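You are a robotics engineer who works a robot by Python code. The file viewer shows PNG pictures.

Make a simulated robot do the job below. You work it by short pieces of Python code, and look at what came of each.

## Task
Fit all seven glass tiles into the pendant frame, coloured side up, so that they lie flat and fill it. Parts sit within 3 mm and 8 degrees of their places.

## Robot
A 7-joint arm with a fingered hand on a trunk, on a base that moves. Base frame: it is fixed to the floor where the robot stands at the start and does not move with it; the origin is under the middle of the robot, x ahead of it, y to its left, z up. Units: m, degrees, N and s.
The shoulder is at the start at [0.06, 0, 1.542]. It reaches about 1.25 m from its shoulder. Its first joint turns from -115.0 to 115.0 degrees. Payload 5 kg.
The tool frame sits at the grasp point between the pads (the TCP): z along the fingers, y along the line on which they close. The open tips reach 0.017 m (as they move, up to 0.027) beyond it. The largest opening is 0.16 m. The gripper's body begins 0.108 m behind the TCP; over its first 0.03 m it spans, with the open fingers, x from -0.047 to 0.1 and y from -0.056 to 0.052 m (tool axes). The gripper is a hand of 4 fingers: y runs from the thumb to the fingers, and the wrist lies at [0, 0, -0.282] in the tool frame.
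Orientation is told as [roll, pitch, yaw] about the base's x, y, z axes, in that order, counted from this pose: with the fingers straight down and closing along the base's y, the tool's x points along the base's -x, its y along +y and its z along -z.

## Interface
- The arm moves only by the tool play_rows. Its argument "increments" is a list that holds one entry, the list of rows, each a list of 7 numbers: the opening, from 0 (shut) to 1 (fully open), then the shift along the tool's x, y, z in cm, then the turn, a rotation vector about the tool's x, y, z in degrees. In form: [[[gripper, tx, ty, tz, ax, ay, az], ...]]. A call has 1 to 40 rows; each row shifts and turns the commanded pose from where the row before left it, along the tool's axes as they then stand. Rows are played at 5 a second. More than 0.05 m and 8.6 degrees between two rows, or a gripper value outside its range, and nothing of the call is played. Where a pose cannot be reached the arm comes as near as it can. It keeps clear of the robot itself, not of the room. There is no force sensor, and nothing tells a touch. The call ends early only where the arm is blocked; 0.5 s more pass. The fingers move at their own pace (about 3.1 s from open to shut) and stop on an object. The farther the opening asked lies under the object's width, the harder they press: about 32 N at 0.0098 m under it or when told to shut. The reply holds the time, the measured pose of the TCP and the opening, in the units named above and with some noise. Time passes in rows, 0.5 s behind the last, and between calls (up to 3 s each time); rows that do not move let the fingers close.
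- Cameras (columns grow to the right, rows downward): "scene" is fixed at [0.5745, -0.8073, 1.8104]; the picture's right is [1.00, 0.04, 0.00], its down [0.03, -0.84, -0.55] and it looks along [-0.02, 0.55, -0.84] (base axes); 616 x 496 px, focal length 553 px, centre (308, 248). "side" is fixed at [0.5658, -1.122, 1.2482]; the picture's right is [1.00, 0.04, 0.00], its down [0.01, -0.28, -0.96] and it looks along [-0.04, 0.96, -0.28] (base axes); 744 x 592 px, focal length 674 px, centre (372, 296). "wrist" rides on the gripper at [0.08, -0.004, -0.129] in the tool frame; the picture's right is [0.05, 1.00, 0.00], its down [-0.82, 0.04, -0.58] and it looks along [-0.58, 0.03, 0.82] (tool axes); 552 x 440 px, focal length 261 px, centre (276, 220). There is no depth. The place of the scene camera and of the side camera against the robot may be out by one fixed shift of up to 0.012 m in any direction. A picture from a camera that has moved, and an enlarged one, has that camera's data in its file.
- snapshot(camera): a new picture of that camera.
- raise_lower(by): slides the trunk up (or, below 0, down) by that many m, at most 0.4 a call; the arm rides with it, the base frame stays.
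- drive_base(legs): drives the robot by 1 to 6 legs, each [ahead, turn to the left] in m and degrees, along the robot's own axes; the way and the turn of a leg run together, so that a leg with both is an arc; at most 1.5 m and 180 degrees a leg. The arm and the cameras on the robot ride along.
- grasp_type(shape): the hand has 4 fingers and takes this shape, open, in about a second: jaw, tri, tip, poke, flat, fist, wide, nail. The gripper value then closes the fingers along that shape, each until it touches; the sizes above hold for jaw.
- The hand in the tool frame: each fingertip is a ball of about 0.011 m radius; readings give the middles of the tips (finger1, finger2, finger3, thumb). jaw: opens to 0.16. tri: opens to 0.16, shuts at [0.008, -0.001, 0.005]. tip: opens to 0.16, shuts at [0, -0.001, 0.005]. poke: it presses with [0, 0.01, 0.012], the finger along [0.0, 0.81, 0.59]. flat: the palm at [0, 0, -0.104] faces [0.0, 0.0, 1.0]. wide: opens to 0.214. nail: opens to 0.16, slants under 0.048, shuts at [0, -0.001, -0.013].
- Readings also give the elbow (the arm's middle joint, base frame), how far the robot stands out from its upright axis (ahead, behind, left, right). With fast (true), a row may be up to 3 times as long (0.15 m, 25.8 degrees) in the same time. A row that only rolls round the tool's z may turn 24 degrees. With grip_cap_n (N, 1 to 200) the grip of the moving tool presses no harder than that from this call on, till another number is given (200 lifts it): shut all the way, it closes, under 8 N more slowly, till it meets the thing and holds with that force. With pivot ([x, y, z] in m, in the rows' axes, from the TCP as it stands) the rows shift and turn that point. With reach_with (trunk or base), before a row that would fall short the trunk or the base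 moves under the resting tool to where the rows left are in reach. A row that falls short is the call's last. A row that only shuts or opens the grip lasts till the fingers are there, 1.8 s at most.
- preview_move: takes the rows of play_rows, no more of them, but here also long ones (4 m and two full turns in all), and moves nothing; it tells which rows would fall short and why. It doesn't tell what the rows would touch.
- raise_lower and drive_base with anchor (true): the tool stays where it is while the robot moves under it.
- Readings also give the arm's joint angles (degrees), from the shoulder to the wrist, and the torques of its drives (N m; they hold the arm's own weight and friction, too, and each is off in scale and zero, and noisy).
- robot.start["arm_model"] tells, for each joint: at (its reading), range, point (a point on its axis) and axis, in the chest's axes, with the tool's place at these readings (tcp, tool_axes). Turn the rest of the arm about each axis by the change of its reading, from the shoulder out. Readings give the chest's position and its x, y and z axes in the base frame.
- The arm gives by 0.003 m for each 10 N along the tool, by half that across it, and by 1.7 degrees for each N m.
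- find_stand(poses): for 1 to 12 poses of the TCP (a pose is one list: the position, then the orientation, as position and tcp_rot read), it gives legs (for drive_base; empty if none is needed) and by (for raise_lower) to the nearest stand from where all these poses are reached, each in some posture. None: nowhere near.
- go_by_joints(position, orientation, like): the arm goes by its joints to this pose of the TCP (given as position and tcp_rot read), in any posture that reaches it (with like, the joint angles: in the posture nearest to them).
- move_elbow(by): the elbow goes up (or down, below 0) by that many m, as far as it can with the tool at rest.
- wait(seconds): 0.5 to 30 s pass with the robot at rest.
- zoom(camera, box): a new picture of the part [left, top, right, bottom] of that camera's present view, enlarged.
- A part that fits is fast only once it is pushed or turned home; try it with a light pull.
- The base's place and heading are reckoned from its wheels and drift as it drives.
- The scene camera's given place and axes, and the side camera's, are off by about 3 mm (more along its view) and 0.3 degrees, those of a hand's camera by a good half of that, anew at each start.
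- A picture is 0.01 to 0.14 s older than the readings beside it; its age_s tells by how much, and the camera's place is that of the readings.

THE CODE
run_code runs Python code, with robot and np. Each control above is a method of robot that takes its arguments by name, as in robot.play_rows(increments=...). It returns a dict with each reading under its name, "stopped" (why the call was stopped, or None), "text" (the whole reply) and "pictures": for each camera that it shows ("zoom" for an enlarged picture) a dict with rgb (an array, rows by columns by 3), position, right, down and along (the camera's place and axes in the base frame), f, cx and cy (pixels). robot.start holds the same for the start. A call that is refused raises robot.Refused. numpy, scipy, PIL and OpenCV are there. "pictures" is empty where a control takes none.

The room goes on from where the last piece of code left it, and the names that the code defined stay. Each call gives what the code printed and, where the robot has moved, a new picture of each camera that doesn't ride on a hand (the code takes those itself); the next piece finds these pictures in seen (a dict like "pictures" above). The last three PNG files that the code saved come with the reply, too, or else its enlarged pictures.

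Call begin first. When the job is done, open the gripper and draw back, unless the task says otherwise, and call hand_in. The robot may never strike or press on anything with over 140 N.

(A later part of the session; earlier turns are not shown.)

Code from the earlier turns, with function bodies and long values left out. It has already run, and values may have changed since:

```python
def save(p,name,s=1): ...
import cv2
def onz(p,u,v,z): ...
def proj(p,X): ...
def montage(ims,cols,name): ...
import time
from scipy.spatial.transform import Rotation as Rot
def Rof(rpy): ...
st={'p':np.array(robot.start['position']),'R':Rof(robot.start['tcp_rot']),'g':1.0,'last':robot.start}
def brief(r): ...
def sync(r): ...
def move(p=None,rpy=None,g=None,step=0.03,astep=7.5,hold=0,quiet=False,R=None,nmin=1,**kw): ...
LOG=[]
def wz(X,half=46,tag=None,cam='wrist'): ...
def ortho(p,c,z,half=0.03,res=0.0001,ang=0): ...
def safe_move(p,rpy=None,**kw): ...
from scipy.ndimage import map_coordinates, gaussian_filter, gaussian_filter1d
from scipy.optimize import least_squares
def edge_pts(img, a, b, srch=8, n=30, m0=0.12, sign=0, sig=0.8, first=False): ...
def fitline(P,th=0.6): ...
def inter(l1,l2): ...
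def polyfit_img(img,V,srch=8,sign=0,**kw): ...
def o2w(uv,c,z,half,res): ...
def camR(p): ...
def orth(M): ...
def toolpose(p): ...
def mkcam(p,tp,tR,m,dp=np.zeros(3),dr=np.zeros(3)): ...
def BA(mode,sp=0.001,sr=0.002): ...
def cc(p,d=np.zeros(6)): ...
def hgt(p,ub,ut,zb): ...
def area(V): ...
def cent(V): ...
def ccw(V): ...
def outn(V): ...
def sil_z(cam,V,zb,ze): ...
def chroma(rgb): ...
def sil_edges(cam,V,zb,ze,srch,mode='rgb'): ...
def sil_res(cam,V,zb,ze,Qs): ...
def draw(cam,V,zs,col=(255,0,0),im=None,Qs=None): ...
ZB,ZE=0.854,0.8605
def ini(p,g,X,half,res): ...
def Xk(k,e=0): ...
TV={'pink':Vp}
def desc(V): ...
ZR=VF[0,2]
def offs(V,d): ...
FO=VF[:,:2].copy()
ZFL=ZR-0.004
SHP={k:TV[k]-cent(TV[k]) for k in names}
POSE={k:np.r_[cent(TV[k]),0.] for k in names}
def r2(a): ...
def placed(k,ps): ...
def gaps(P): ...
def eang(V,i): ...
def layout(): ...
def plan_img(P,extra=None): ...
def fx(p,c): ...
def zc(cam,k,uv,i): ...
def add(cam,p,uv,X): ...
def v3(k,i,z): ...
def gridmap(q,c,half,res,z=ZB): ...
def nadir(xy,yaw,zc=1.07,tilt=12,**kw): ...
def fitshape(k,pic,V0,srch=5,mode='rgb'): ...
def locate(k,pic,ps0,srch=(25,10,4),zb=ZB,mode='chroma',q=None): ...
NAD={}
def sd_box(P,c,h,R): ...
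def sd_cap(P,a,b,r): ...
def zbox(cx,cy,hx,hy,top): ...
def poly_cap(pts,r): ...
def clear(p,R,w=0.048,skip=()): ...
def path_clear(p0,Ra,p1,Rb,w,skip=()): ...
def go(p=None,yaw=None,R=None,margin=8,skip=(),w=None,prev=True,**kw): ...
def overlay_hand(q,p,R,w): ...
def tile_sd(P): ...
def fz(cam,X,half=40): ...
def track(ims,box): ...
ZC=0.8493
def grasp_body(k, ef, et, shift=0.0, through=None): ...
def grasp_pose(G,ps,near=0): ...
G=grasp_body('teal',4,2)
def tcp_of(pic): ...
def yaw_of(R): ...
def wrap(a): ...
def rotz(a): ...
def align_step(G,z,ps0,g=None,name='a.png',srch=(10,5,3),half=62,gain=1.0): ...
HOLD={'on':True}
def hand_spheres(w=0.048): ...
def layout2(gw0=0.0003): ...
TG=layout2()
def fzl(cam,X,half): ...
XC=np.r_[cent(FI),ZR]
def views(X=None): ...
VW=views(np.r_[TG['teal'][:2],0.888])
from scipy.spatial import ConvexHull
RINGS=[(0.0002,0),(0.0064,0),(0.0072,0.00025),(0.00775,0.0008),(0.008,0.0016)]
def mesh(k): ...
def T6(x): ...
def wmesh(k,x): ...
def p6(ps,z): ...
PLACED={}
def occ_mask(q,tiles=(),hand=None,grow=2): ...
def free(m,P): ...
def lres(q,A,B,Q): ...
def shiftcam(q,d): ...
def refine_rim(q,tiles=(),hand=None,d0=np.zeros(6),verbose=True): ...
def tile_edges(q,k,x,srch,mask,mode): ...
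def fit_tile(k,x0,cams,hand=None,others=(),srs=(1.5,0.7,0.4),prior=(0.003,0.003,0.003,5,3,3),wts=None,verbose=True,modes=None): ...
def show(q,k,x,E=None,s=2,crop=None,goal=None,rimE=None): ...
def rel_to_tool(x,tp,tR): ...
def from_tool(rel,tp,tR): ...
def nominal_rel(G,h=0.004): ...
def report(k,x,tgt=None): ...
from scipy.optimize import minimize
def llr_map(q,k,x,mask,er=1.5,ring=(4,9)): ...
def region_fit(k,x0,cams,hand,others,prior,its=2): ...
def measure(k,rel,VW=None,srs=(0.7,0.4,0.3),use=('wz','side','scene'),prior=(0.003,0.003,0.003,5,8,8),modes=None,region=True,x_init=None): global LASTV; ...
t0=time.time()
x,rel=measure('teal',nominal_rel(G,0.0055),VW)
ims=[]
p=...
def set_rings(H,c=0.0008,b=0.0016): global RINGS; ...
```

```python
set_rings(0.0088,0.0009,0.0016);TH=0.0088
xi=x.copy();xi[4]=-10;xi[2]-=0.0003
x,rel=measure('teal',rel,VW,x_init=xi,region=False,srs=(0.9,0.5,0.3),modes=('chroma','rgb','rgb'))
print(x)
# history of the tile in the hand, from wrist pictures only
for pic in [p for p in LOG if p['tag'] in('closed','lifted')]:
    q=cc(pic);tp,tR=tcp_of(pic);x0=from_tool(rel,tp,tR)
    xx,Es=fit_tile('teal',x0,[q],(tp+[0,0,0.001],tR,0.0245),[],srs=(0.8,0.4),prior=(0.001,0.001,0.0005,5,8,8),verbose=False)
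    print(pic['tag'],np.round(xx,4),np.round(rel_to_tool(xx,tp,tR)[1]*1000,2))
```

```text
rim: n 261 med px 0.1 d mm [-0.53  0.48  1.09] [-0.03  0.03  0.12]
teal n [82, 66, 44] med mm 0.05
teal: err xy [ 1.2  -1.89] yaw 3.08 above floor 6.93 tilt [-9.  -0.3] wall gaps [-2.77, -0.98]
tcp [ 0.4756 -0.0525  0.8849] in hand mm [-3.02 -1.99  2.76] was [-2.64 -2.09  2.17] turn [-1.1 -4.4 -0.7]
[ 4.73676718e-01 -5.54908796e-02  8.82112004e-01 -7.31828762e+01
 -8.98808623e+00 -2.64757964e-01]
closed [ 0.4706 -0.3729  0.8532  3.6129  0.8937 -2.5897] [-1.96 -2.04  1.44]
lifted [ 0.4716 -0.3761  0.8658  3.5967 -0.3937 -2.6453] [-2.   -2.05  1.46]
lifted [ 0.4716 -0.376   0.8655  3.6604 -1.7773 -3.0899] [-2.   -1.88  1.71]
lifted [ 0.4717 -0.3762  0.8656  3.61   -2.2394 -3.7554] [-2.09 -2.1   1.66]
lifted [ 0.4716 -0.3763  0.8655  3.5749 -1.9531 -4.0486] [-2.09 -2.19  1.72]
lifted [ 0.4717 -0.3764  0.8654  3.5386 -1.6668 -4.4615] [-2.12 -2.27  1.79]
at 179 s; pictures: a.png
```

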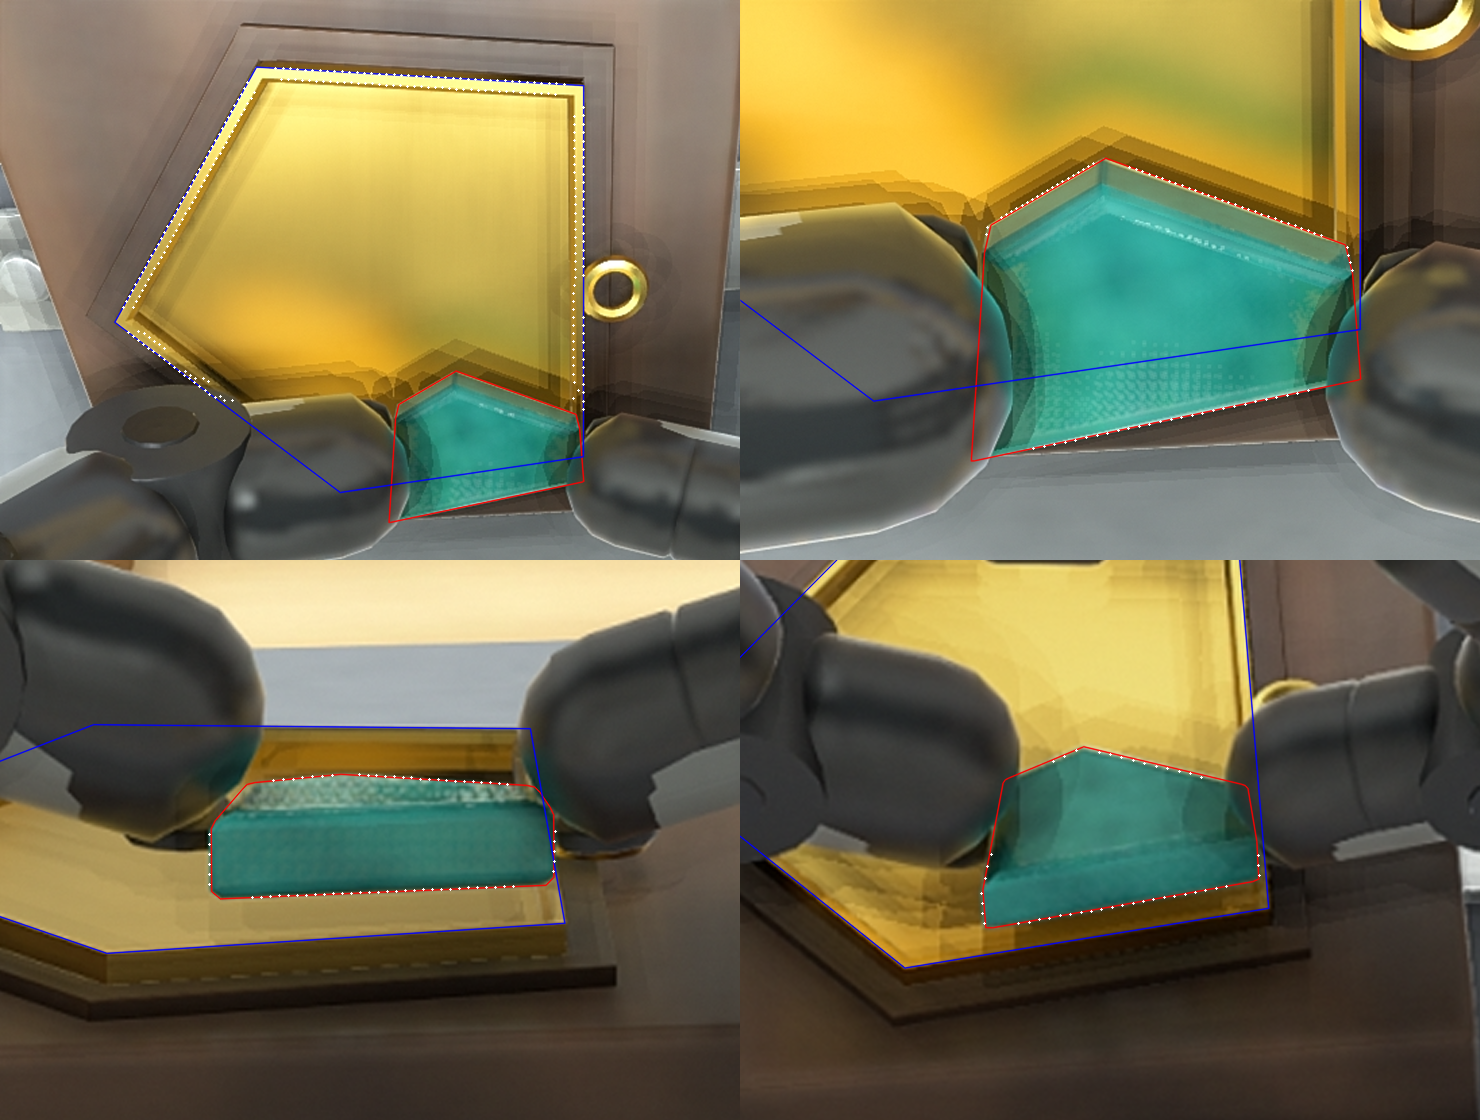

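```python
def eff(x): R,t=T6(x);return t+R[:,2]*0.005
def correct(x,tgt,h,gain=1.0,step=0.002,hold=2,**kw):
    e=eff(x);d=np.r_[(tgt[:2]-e[:2])*gain,ZFL+h-x[2]];dy=wrap(tgt[2]-x[3])*gain
    tp=np.array(st['last']['position']);d[:2]+=((rotz(dy)-np.eye(3))@(tp-e))[:2]
    print('  move',np.round(d*1000,2),round(dy,2))
    return move(st['p']+d,R=rotz(dy)@st['R'],step=step,hold=hold,quiet=True,**kw)
EM=dict(region=False,srs=(1.0,0.5,0.3),modes=('chroma','rgb','rgb'))
tgt=TG['teal']+[-0.0003,0.0003,0]
correct(x,tgt,0.0062,grip_cap_n=4)
x,rel=measure('teal',rel,**EM);print('eff err',np.round((eff(x)[:2]-tgt[:2])*1000,2))
correct(x,tgt,0.004)
x,rel=measure('teal',rel,**EM);print('eff err',np.round((eff(x)[:2]-tgt[:2])*1000,2))
```

```text
move [-1.4   1.31 -0.73] -3.08
rim: n 245 med px 0.1 d mm [0.21 0.2  0.9 ] [ 0.01  0.01 -0.02]
teal n [82, 66, 44] med mm 0.049
teal: err xy [0.33 0.45] yaw 0.25 above floor 6.48 tilt [-9.1 -0.1] wall gaps [0.59, -0.1]
tcp [ 0.4751 -0.0504  0.8844] in hand mm [-2.85 -2.17  2.76] was [-3.02 -1.99  2.76] turn [-0.2 -0.   0.1]
eff err [0.62 0.94]
  move [-0.62 -0.95 -2.48] -0.25
rim: n 240 med px 0.14 d mm [ 0.65 -0.89  0.05] [-0.13  0.03 -0.01]
teal n [82, 67, 45] med mm 0.05
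teal: err xy [-0.41 -0.56] yaw -0.29 above floor 4.03 tilt [-9.   0.2] wall gaps [-0.25, 0.79]
tcp [ 0.4743 -0.0509  0.882 ] in hand mm [-3.31 -2.12  2.78] was [-2.85 -2.17  2.76] turn [0.1 0.1 0.1]
eff err [-0.1  -0.08]
at 181 s; pictures: scene, side, a.png
```

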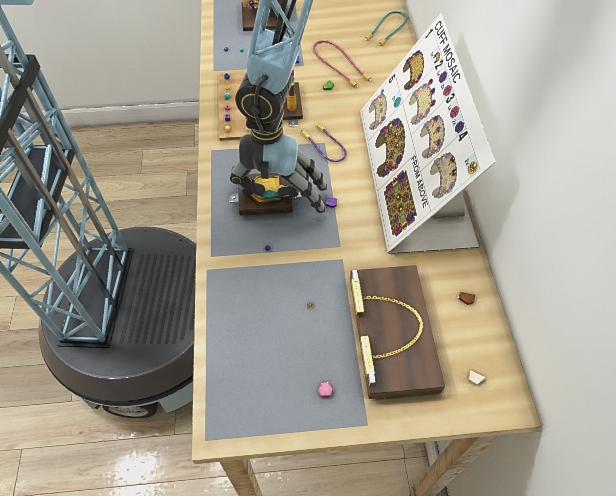

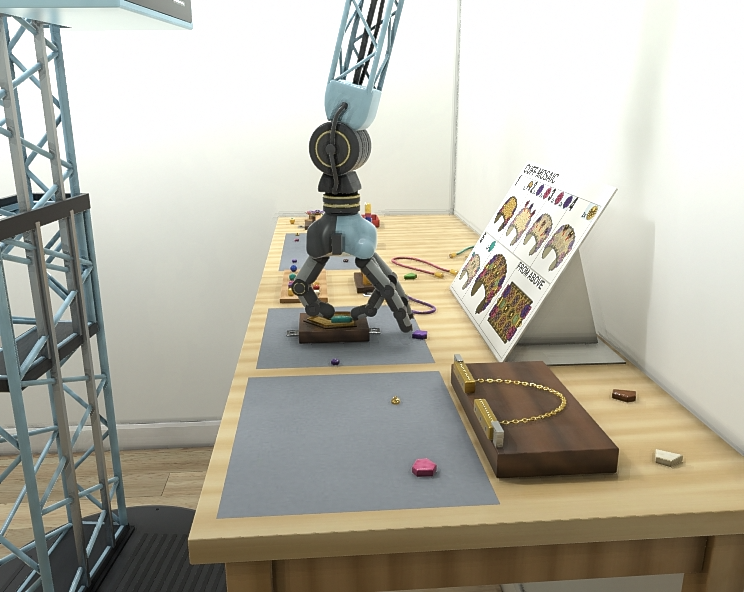

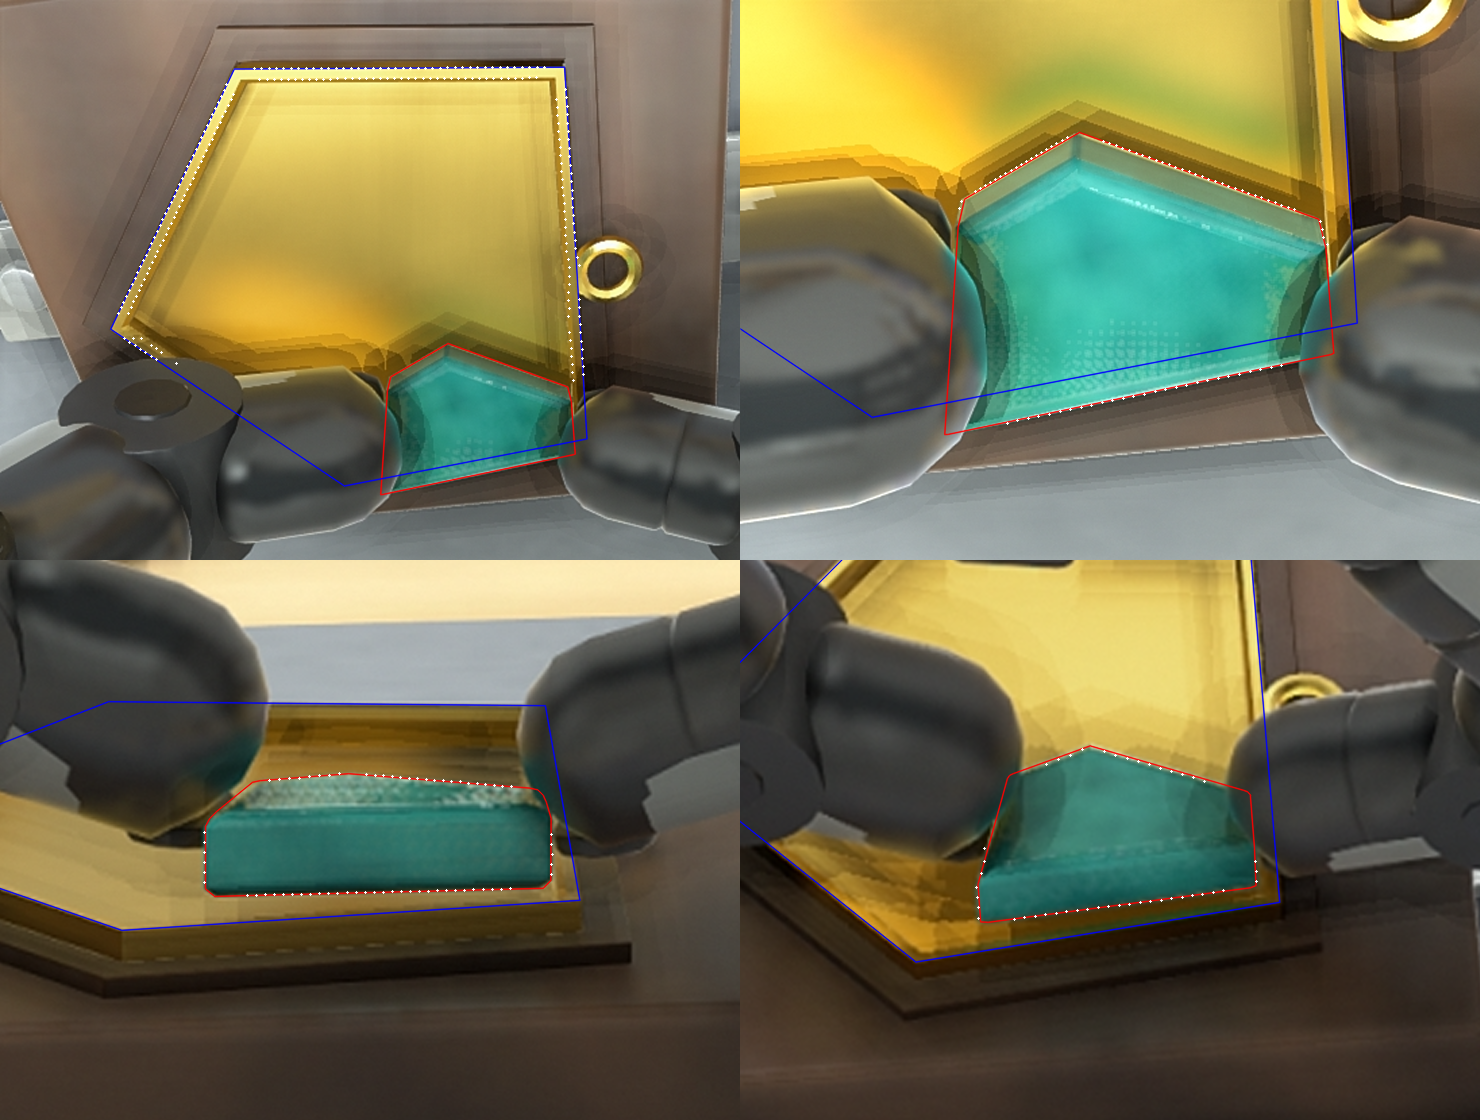

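```python
correct(x,tgt+[0,0.0002,0],0.0018,step=0.001)
x,rel=measure('teal',rel,**EM);print('eff err',np.round((eff(x)[:2]-tgt[:2])*1000,2))
correct(x,tgt,0.0003,step=0.001,gain=0.7)
x,rel=measure('teal',rel,**EM);print('eff err',np.round((eff(x)[:2]-tgt[:2])*1000,2));brief(st['last'])
```

```text
move [ 0.09  0.29 -2.23] 0.29
rim: n 239 med px 0.11 d mm [-0.39  0.21  0.95] [-0.    0.   -0.02]
teal n [82, 66, 44] med mm 0.052
teal: err xy [-0.34 -0.51] yaw 0.27 above floor 2.92 tilt [-9.1 -0.1] wall gaps [-0.2, 0.69]
tcp [ 0.4744 -0.0513  0.8809] in hand mm [-2.92 -2.14  2.83] was [-3.31 -2.12  2.78] turn [-0.2  0.  -0.1]
eff err [-0.05 -0.03]
  move [ 0.03  0.01 -2.62] -0.19
rim: n 229 med px 0.12 d mm [-0.19  0.14  1.32] [-0.01  0.03  0.03]
teal n [83, 67, 38] med mm 0.069
teal: err xy [-1.1   0.07] yaw 0.28 above floor -0.05 tilt [-1.5  1.5] wall gaps [0.55, 1.36]
tcp [ 0.4736 -0.0511  0.8777] in hand mm [-2.49 -2.13  2.57] was [-2.92 -2.14  2.83] turn [1.8 7.5 0.1]
eff err [-0.67 -0.1 ]
t 183.3 pos [0.4736, -0.0522, 0.8764] rot [0.0, 0.0, -92.1] w 0.0244 stop None q [8.4, 76.8, 1.0, 118.4, 4.0, -15.2, -9.9]
at 183 s; pictures: scene, side, a.png
```

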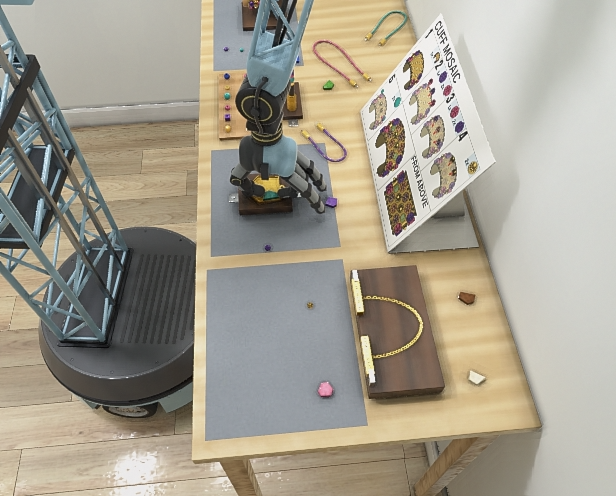

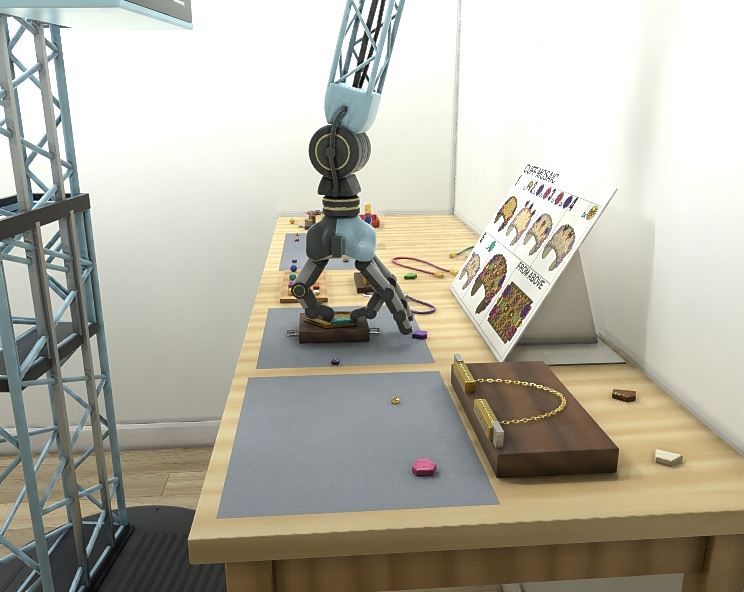

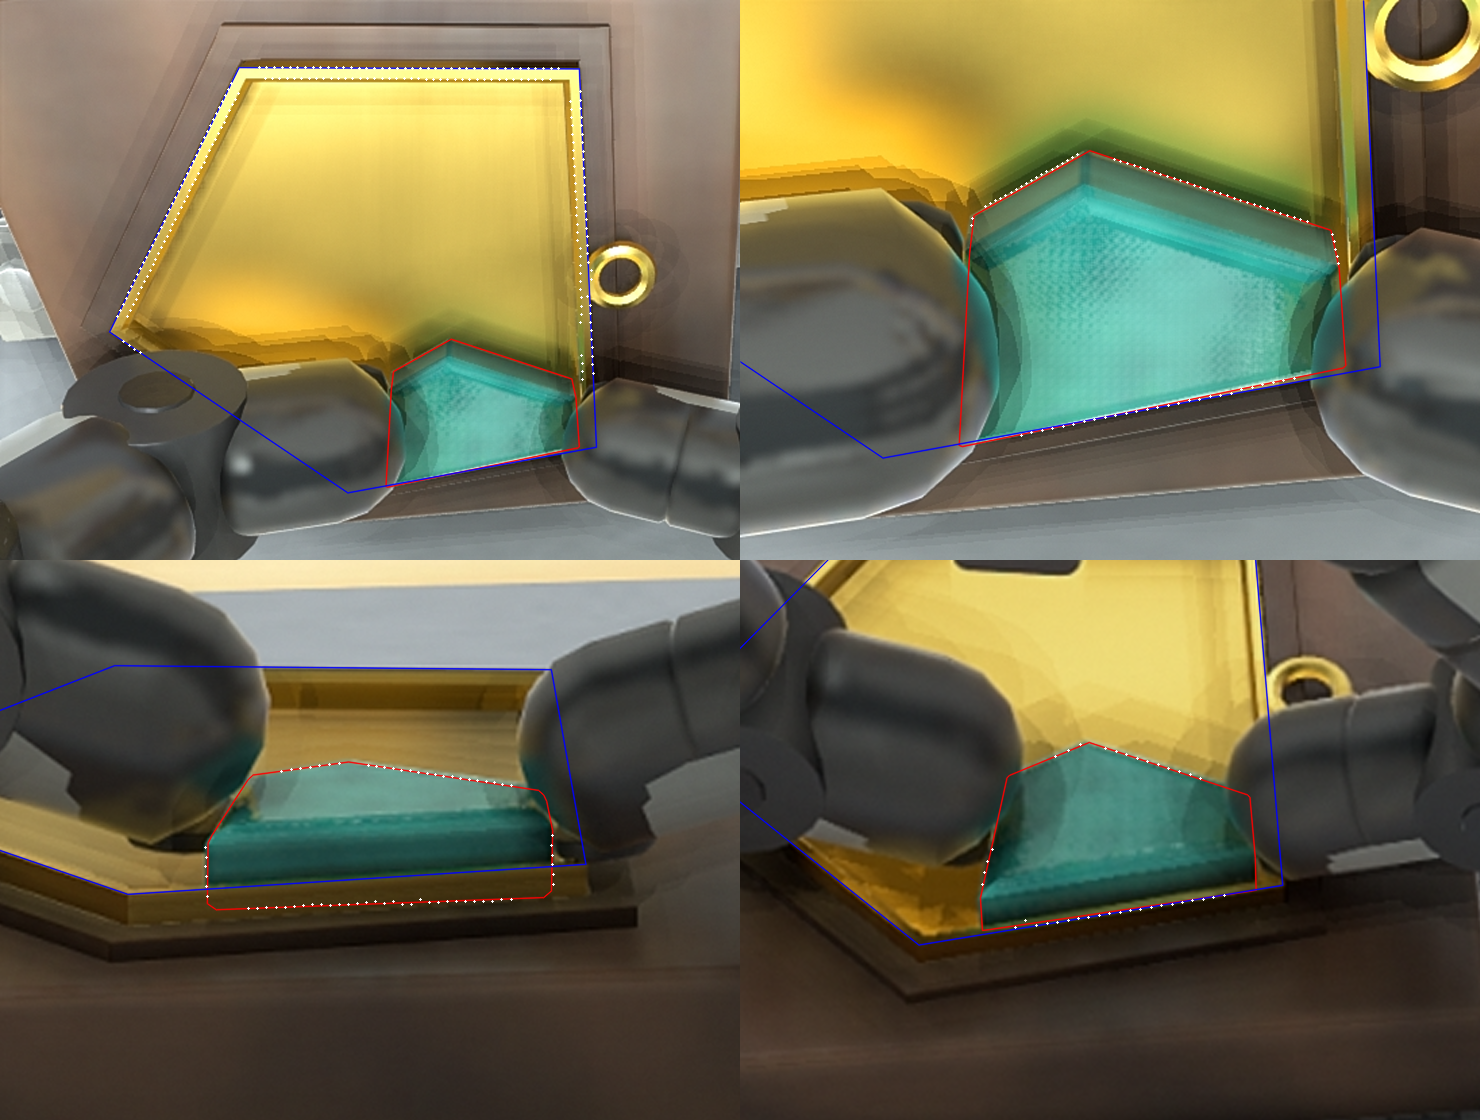

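```python
def inside(V,P,m=0): return (((P[:,None,:2]-V[None])*outn(V)[None]).sum(2)<m).all(1)
CUR_OTH=[]
def visible(q,P,k):
    c=q['position'];ok=np.ones(len(P),bool)
    t=(ZR-P[:,2])/(c[2]-P[:,2]);X=P+(c-P)*t[:,None]
    ok&=~((t>0)&~inside(offs(FO,-0.0018),X))
    for kk,xx in PLACED.items():
        if kk==k: continue
        V=placed(kk,xx[[0,1,3]])
        for z,ins in [(xx[2]+0.0005*i,0.0002) for i in range(1,16)]+[(xx[2]+0.0083,-0.0004),(xx[2]+0.0088,-0.0012)]:
            t=(z-P[:,2])/(c[2]-P[:,2]);X=P+(c-P)*t[:,None];ok&=~((t>0)&inside(V,X,ins))
    return ok
def tile_edges(q,k,x,srch,mask,mode):
    M=wmesh(k,x);uv=proj(q,M);hv=ConvexHull(uv).vertices;E=[]
    img=q.get('_'+mode)
    if img is None: img=q['_'+mode]=q['rgb'].astype(float) if mode=='rgb' else chroma(q['rgb'])
    infr=np.linalg.norm(x[:2]-XC[:2])<0.05
    for i,j in zip(hv,np.roll(hv,-1)):
        L=np.linalg.norm(uv[i]-uv[j])
        if L<14: continue
        Q=free(mask,edge_pts(img,uv[i],uv[j],srch,n=int(np.clip(L/5,4,30)),m0=0.1))
        if len(Q)>1 and infr:
            t=((Q-uv[i])@(uv[j]-uv[i])/L**2)[:,None];Q=Q[visible(q,M[i]*(1-t)+M[j]*t,k)]
        if len(Q)>1: E.append((i,j,Q))
    return E
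move(st['p']+[0.0013,-0.0003,0],hold=2,step=0.001,quiet=True)
x,rel=measure('teal',rel,**EM)
```

```text
rim: n 233 med px 0.12 d mm [0.59 0.21 0.51] [-0.01  0.02  0.02]
teal n [82, 32, 18] med mm 0.055
teal: err xy [-0.1   0.39] yaw 1.10 above floor 0.15 tilt [-1.8 -0.2] wall gaps [0.36, 0.23]
tcp [ 0.4746 -0.051   0.8775] in hand mm [-2.33 -2.18  2.2 ] was [-2.49 -2.13  2.57] turn [-1.6 -0.3 -0.8]
at 184 s; pictures: scene, side, a.png
```

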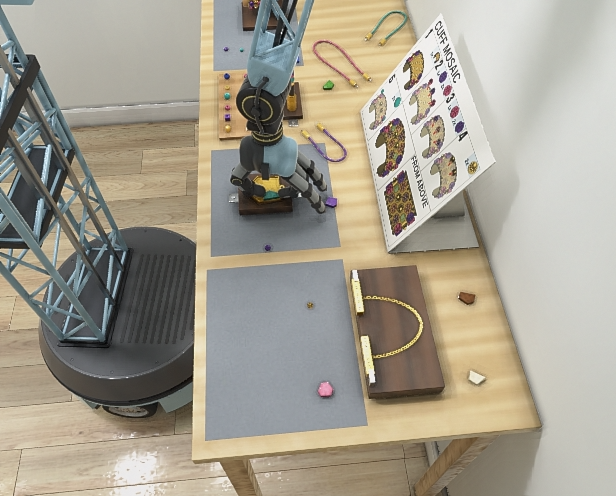

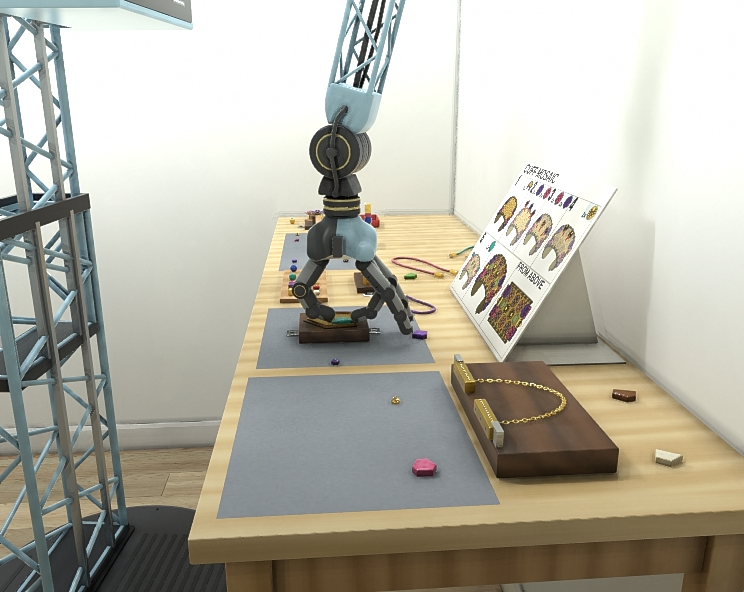

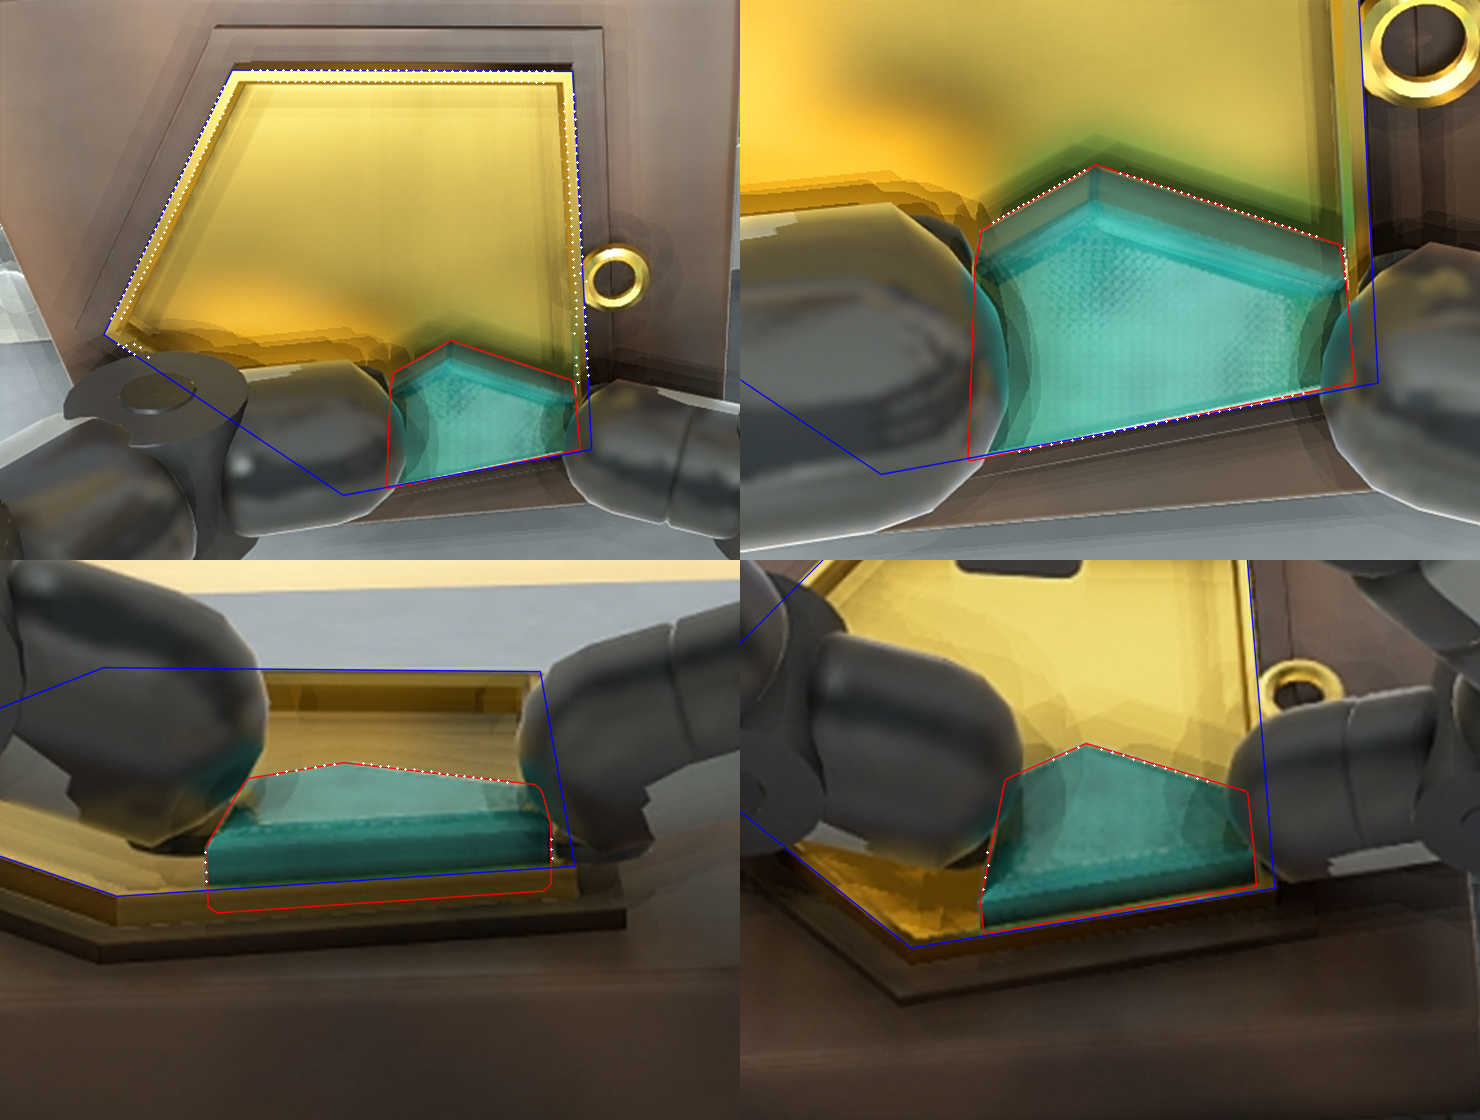

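```python
move(st['p']+[0.0002,-0.0007,0.0002],hold=1,step=0.001,quiet=True)
r=move(g=0.2,hold=4);HOLD['on']=False
move(st['p']+[0,0,0.02],step=0.005,quiet=True)
PLACED['teal']=x.copy()
ZB=0.852;ZE=ZB+0.0073
def top_view(yaw=None,zc=1.06):
    yaw=yaw_of(st['R']) if yaw is None else yaw
    p,R=nadir(XC[:2],yaw,zc=zc,tilt=14)
    go([*st['p'][:2],max(st['p'][2],0.92)],margin=-50,quiet=True,prev=False)
    go(p,R=R,hold=4,quiet=True)
def check_frame(upd=True,name='a.png',sr=(1.0,0.5,0.3),free_z=False):
    pic=wz(XC,half=88,tag='top');q=cc(pic);tp,tR=tcp_of(pic)
    d,RE=refine_rim(q,list(PLACED.items()),None);q=shiftcam(q,d)
    cams=[q]+([fzl('side',XC,45),fzl('scene',XC,45)] if free_z else [])
    im=cv2.resize(q['rgb'],None,fx=2.2,fy=2.2,interpolation=cv2.INTER_CUBIC)
    for k in list(PLACED):
        x0=PLACED[k].copy();x0[2]=ZFL;x0[4:]=0
        xx,Es=fit_tile(k,x0,cams,None,[],srs=sr,prior=(0.003,0.003,0.003,5,3,3) if free_z else (0.003,0.003,0.00002,5,0.02,0.02),modes=('chroma','rgb','rgb'),verbose=False)
        if upd: PLACED[k]=xx
        M=wmesh(k,xx);cv2.polylines(im,[np.round((proj(q,M[ConvexHull(proj(q,M)).vertices])*2.2-0.5)*16).astype(np.int32)],True,(255,0,0),1,cv2.LINE_AA,4)
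    for k in PLACED: report(k,PLACED[k])
    save(im,name);return q
top_view();q=check_frame()
```

```text
t 186.7 pos [0.473, -0.0518, 0.8756] rot [0.0, 0.0, -92.1] w 0.0313 stop None q [8.3, 76.8, 1.0, 118.2, 4.0, -15.1, -9.9]
rim: n 364 med px 0.09 d mm [-0.28  1.3   0.53] [-0.    0.01  0.01]
teal: err xy [-0.44  0.46] yaw 1.03 above floor 0.01 tilt [ 0. -0.] wall gaps [0.54, 0.57]
at 190 s; pictures: scene, side, a.png
```

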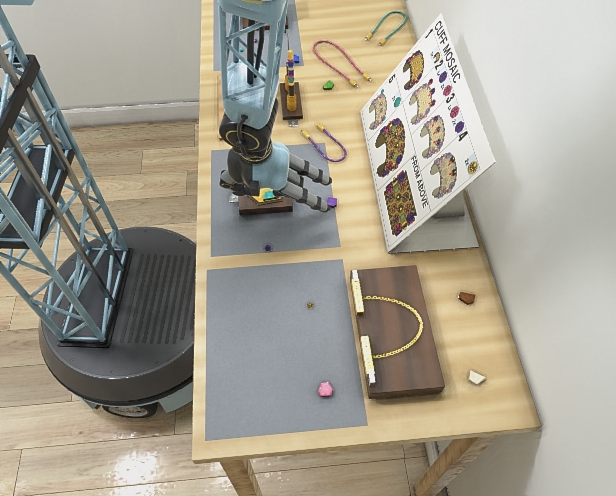

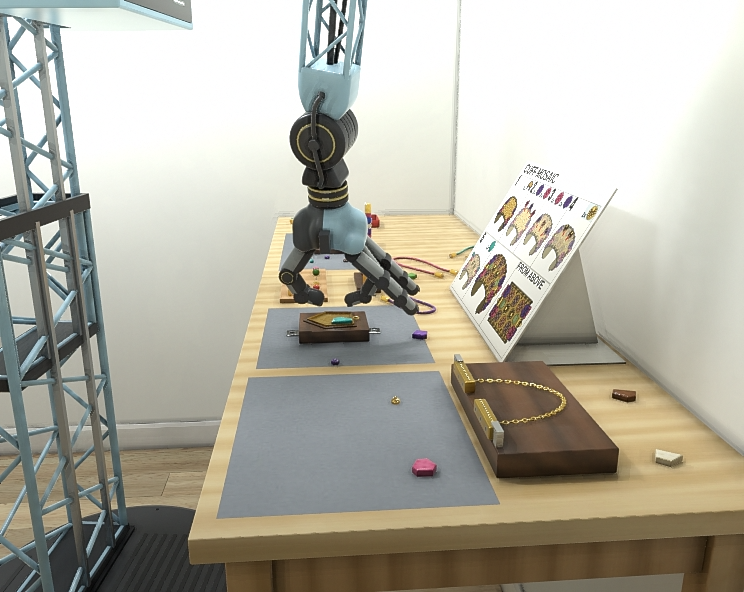

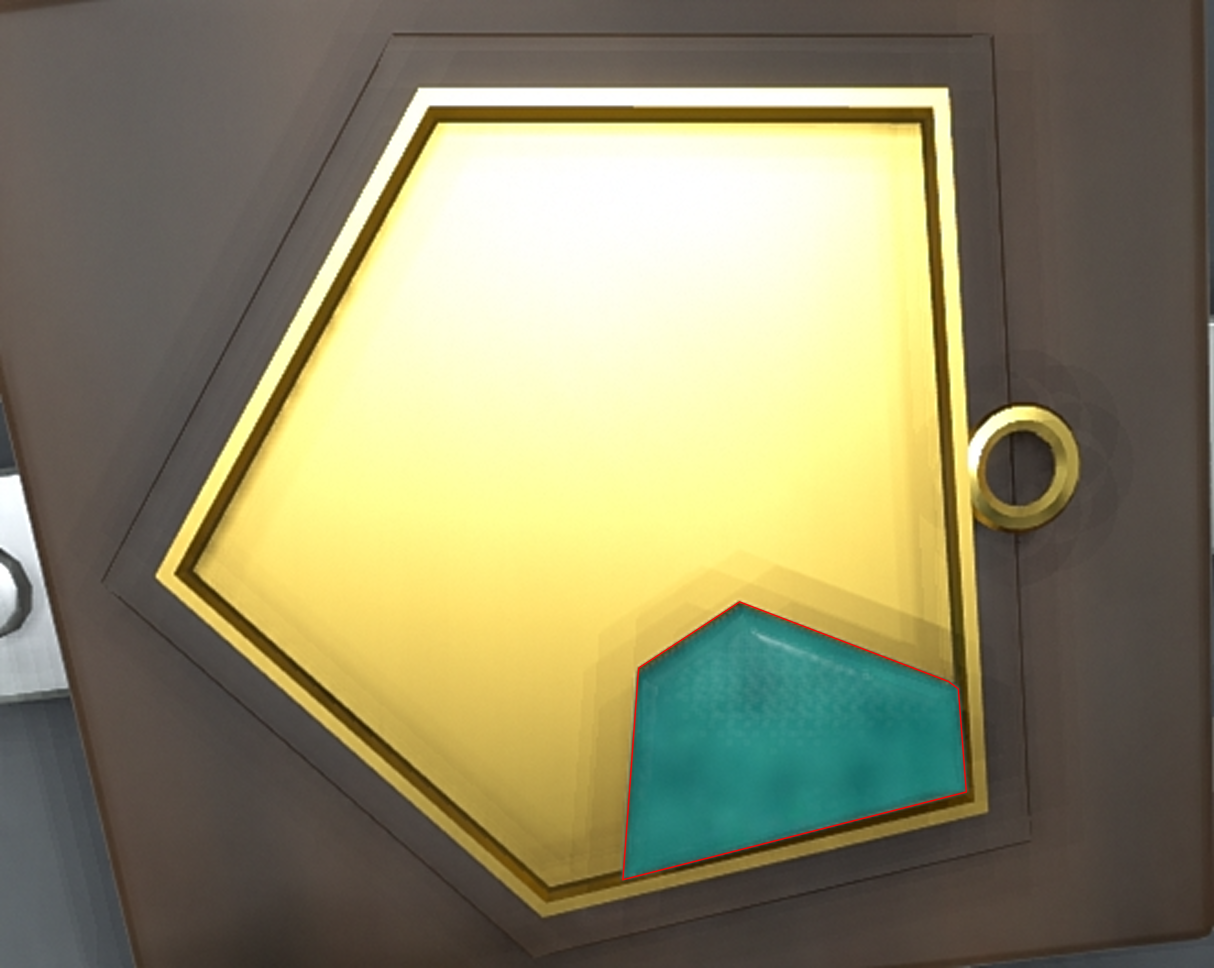

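```python
src={'teal':NAD['teal'],'purple':NAD['purple'],'cream':LOG[11],'brown':LOG[12],'green':LOG[23],'blue':LOG[24]}
for k,p in src.items():
    c=cc(p)['position'];f=(c[2]-ZE)/(c[2]-0.8605);V=c[:2]+(TV[k]-c[:2])*f;TV[k]=V;SHP[k]=V-cent(V);POSE[k]=np.r_[cent(V),0]
GOAL=layout();TG=layout2(0.00025)
def grasp_c(k,ef,et,bias=0.0015):
    a=grasp_body(k,ef,et,through=0.001)['w'];b=grasp_body(k,ef,et,through=-0.001)['w'];sl=(a-b)/0.002
    return grasp_body(k,ef,et,through=-np.clip(sl/0.1,-1,1)*bias)
def locate(k,pic,ps0,srch=None,q=None,region=True):
    q=cc(pic) if q is None else q;tp,tR=tcp_of(pic);hand=(tp+[0,0,0.001],tR,st['last']['width']);x0=p6(ps0,ZB);pr=(0.005,0.005,0.00002,8,0.02,0.02)
    if region:
        L,s_=llr_map(q,k,x0,occ_mask(q,[],hand,0),3,(5,10))
        H=np.zeros(L.shape,np.uint8);cv2.fillConvexPoly(H,cv2.convexHull(np.round(proj(q,wmesh(k,x0))).astype(np.int32)),1)
        ys,xs=np.nonzero(H);T=H[ys.min():ys.max()+1,xs.min():xs.max()+1].astype(np.float32);m=int(5*s_)
        Lp=np.pad(L.astype(np.float32),m);sub=Lp[ys.min():ys.max()+1+2*m,xs.min():xs.max()+1+2*m]
        C=cv2.matchTemplate(sub,T,cv2.TM_CCORR);i,j=np.unravel_index(C.argmax(),C.shape)
        u=proj(q,x0[:3]);x0[:2]=onz(q,u[0]+j-m,u[1]+i-m,ZB)[:2]
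    x,Es=fit_tile(k,x0,[q],hand,[],srs=(1.0,0.5,0.3),prior=pr,verbose=False)
    M=wmesh(k,x);e=np.median(np.abs(np.concatenate([lres(q,M[i],M[j],Q) for i,j,Q in Es[0]])))
    return x[[0,1,3]],e,q,Es[0]
def align_step(G,z,ps0,name='a.png',half=62,region=True):
    k=G['k'];pic=wz([*ps0[:2],ZE],half=half,tag='hover')
    ps,e,q,E=locate(k,pic,ps0,region=region);tp,tR=tcp_of(pic)
    m,yaw=grasp_pose(G,ps,yaw_of(tR));d=np.r_[m-tp[:2],z-tp[2]];dy=wrap(yaw-yaw_of(tR))
    print('tile',np.round(ps,4),'fit px',round(e,2),'tcp',np.round(tp,4),'err mm',np.round(d*1000,1),'dyaw',round(dy,1))
    save(show(q,k,p6(ps,ZB),E,2),name)
    return ps,d,dy
def turn_to(p,yaw,**kw):
    # explicit direction of rotation, in pieces under 120 degrees
    y0=st['yaw'];n=int(max(1,np.ceil(abs(yaw-y0)/100)));p0=st['p'].copy()
    for i in range(1,n+1): r=go(p0+(np.array(p)-p0)*i/n,yaw=y0+(yaw-y0)*i/n,quiet=i<n,**kw)
    st['yaw']=yaw;return r
G=grasp_c('purple',1,4);m,yaw=grasp_pose(G,POSE['purple'],-190);print(G,m,yaw,grasp_pose(G,TG['purple'],-260))
gop=lambda G:(G['w']-0.0065+0.014)/0.16
print(clear(np.r_[m,ZC+0.004],Rof([0,0,yaw]),0.03,('tiles','table'))[:4])
go([0.47,-0.06,0.93],yaw=-92,quiet=True);st['yaw']=-92
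turn_to([0.50,-0.06,0.93],yaw)
go([*m,0.93],g=gop(G),quiet=True)
go([*m,0.872],hold=3,skip=('tiles',),step=0.012)
ps,d,dy=align_step(G,ZC+0.009,POSE['purple'])
```

```text
gap [-0.00988927  0.84827568] rms 0.09845477738899487
[[-0.01, 0.0], [-0.04, -0.1], [0.25, 0.2], [-0.2, -0.13], [0.1, 0.11], [0.01, 0.07], [0.01, 0.02], [0.01, 0.03], [-0.08, -0.1], [0.0, -0.06], [-0.16, -0.04], [-0.12, -0.02]]
[[0.88, 0.85], [0.78, 0.78], [0.8, 0.81], [0.95, 0.88], [1.05, 1.06], [0.77, 0.76], [0.7, 0.7], [0.85, 0.87], [0.86, 1.0], [0.86, 0.85], [0.82, 0.8]]
[[0.74, 0.76], [0.54, 0.49], [1.12, 1.08], [0.36, 0.44], [0.9, 0.89], [0.67, 0.75], [0.61, 0.61], [0.62, 0.67], [0.7, 0.67], [0.86, 0.75], [0.56, 0.71], [0.64, 0.74]]
[[0.25, 0.23], [0.26, 0.27], [0.19, 0.19], [0.33, 0.29], [0.29, 0.32], [0.23, 0.23], [0.19, 0.19], [0.29, 0.26], [0.25, 0.36], [0.25, 0.25], [0.24, 0.23]]
{'k': 'purple', 'mid': array([-0.00141972,  0.00048635]), 'ax': array([-0.29476622, -0.9555694 ]), 'w': np.float64(0.02246266553030935), 'lo': np.float64(-0.010584666313528023), 'hi': np.float64(0.006472281802532928), 's': np.float64(-0.0015)} [ 0.60496965 -0.04858801] -197.1435195622032 (array([ 0.47340856, -0.00900836]), np.float64(-267.36292231391826))
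[(32.5, 'purplecord', 'thumb'), (46.2, 'frameblock', 'spare'), (51.7, 'beads', 'sparetip'), (58.8, 'sign', 'cam')]
t 195.3 pos [0.5027, -0.0597, 0.9307] rot [0.1, -0.2, 162.7] w 0.0313 stop None q [22.1, 71.7, 13.9, 120.0, 51.0, -17.3, 39.9]
t 198.2 pos [0.6069, -0.0467, 0.8724] rot [0.2, -0.1, 162.7] w 0.0304 stop None q [1.9, 77.0, -3.1, 101.8, 65.3, 3.2, 39.2]
tile [ 0.6042 -0.0481  0.1641] fit px 0.16 tcp [ 0.6075 -0.0453  0.8717] err mm [ -4.7  -2.3 -13.4] dyaw 0.1
at 198 s; pictures: scene, side, a.png
```

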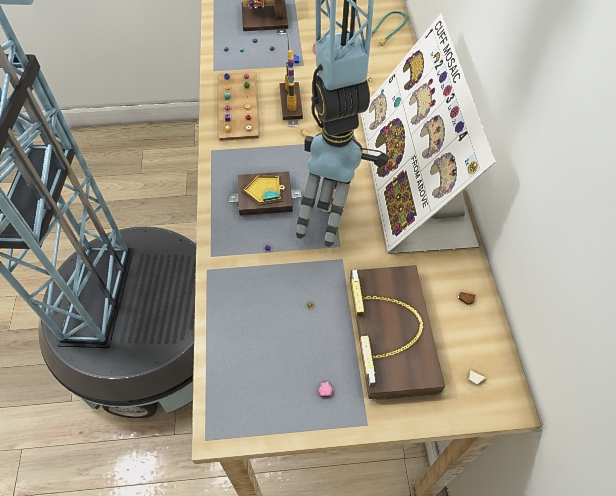

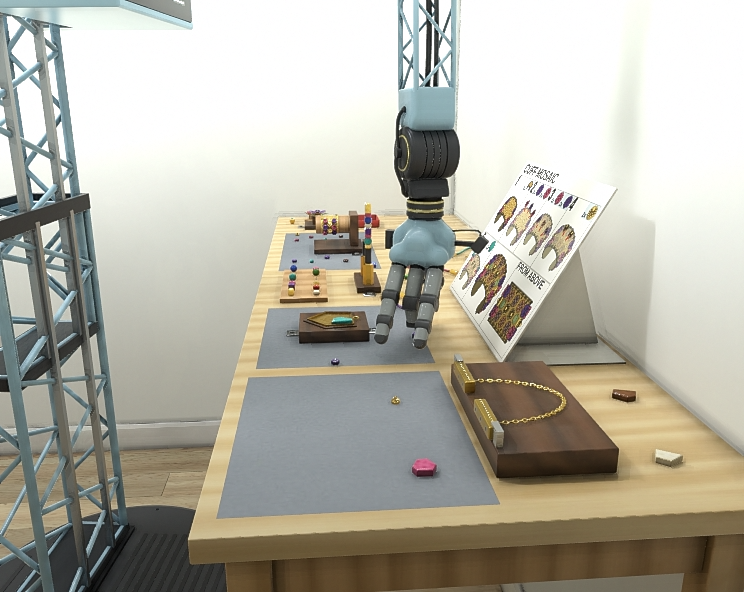

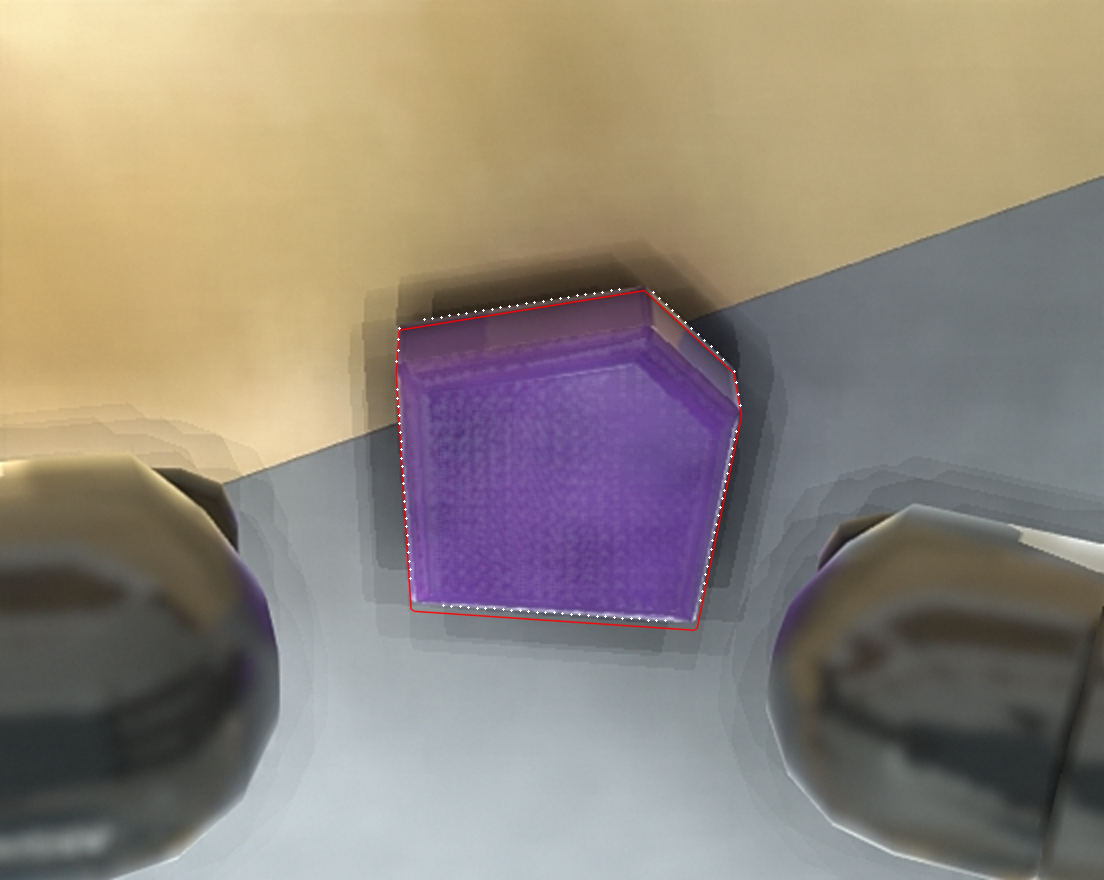

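```python
def descend_pick(G,ps,d,dy,h=0.004,zc=None):
    zc=ZC if zc is None else zc
    move(st['p']+d,R=rotz(dy)@st['R'],step=0.005,hold=3,quiet=True)
    ps,d,dy=align_step(G,zc+h,ps)
    move(st['p']+d*[0.7,0.7,1],step=0.002,hold=3,quiet=True)
    for i in range(3):
        ps,d,dy=align_step(G,zc+h,ps)
        dz=(d[2]+zc+h-st['last']['position'][2])/2;print('  dz',round(dz*1000,2))
        if abs(dz)<0.0006 and np.linalg.norm(d[:2])<0.0012: break
        move(st['p']+np.r_[d[:2]*0.7,dz*0.8],step=0.002,hold=3,quiet=True)
    return ps
def close_lift(G,ps,up=0.016):
    r=move(g=max((G['w']-0.0065-0.008)/0.16,0.02),hold=8,grip_cap_n=2);print(r['fingertips'])
    a=wz([*ps[:2],ZE],half=62,tag='closed')
    r=move(st['p']+[0,0,0.008],step=0.004,quiet=True)
    r=move(st['p']+[0,0,up-0.008],step=0.004,hold=2,grip_cap_n=4);print(r['fingertips']);HOLD['on']=True
    b=wz([*ps[:2],ZE+up],half=62,tag='lifted')
    montage([a['rgb'],b['rgb']],2,'b.png')
ps=descend_pick(G,ps,d,dy)
close_lift(G,ps)
```

```text
tile [ 0.6045 -0.0483  0.1241] fit px 0.19 tcp [ 0.6034 -0.0484  0.8577] err mm [-0.3  0.6 -4.4] dyaw 0.1
tile [ 0.6054 -0.0482  0.051 ] fit px 0.17 tcp [ 0.6032 -0.0481  0.8539] err mm [ 0.7  0.4 -0.6] dyaw 0.1
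  dz -1.11
tile [ 0.6059 -0.0483  0.1652] fit px 0.2 tcp [ 0.6039 -0.049   0.8535] err mm [ 0.6  1.2 -0.2] dyaw 0.2
  dz 0.1
tile [ 0.6048 -0.0492  0.1195] fit px 0.18 tcp [ 0.6038 -0.0489  0.8517] err mm [-0.4  0.2  1.6] dyaw 0.1
  dz 1.23
t 206.2 pos [0.6025, -0.0494, 0.8526] rot [0.2, -0.1, 162.8] w 0.0152 stop None q [3.9, 79.1, -1.3, 100.5, 64.7, 1.3, 38.3]
[[0.0299, 0.1185, -0.0094], [-0.0005, 0.0164, -0.012], [-0.0299, 0.1196, -0.0106], [0.0003, -0.024, -0.0144]]
t 208.0 pos [0.6023, -0.0476, 0.8684] rot [0.2, -0.1, 162.8] w 0.0145 stop None q [3.5, 77.3, -1.6, 102.2, 64.8, 1.5, 38.5]
[[0.0305, 0.1081, -0.0021], [-0.0005, 0.0164, -0.012], [-0.0308, 0.1103, -0.003], [0.0003, -0.024, -0.0144]]
at 208 s; pictures: scene, side, a.png, b.png
```

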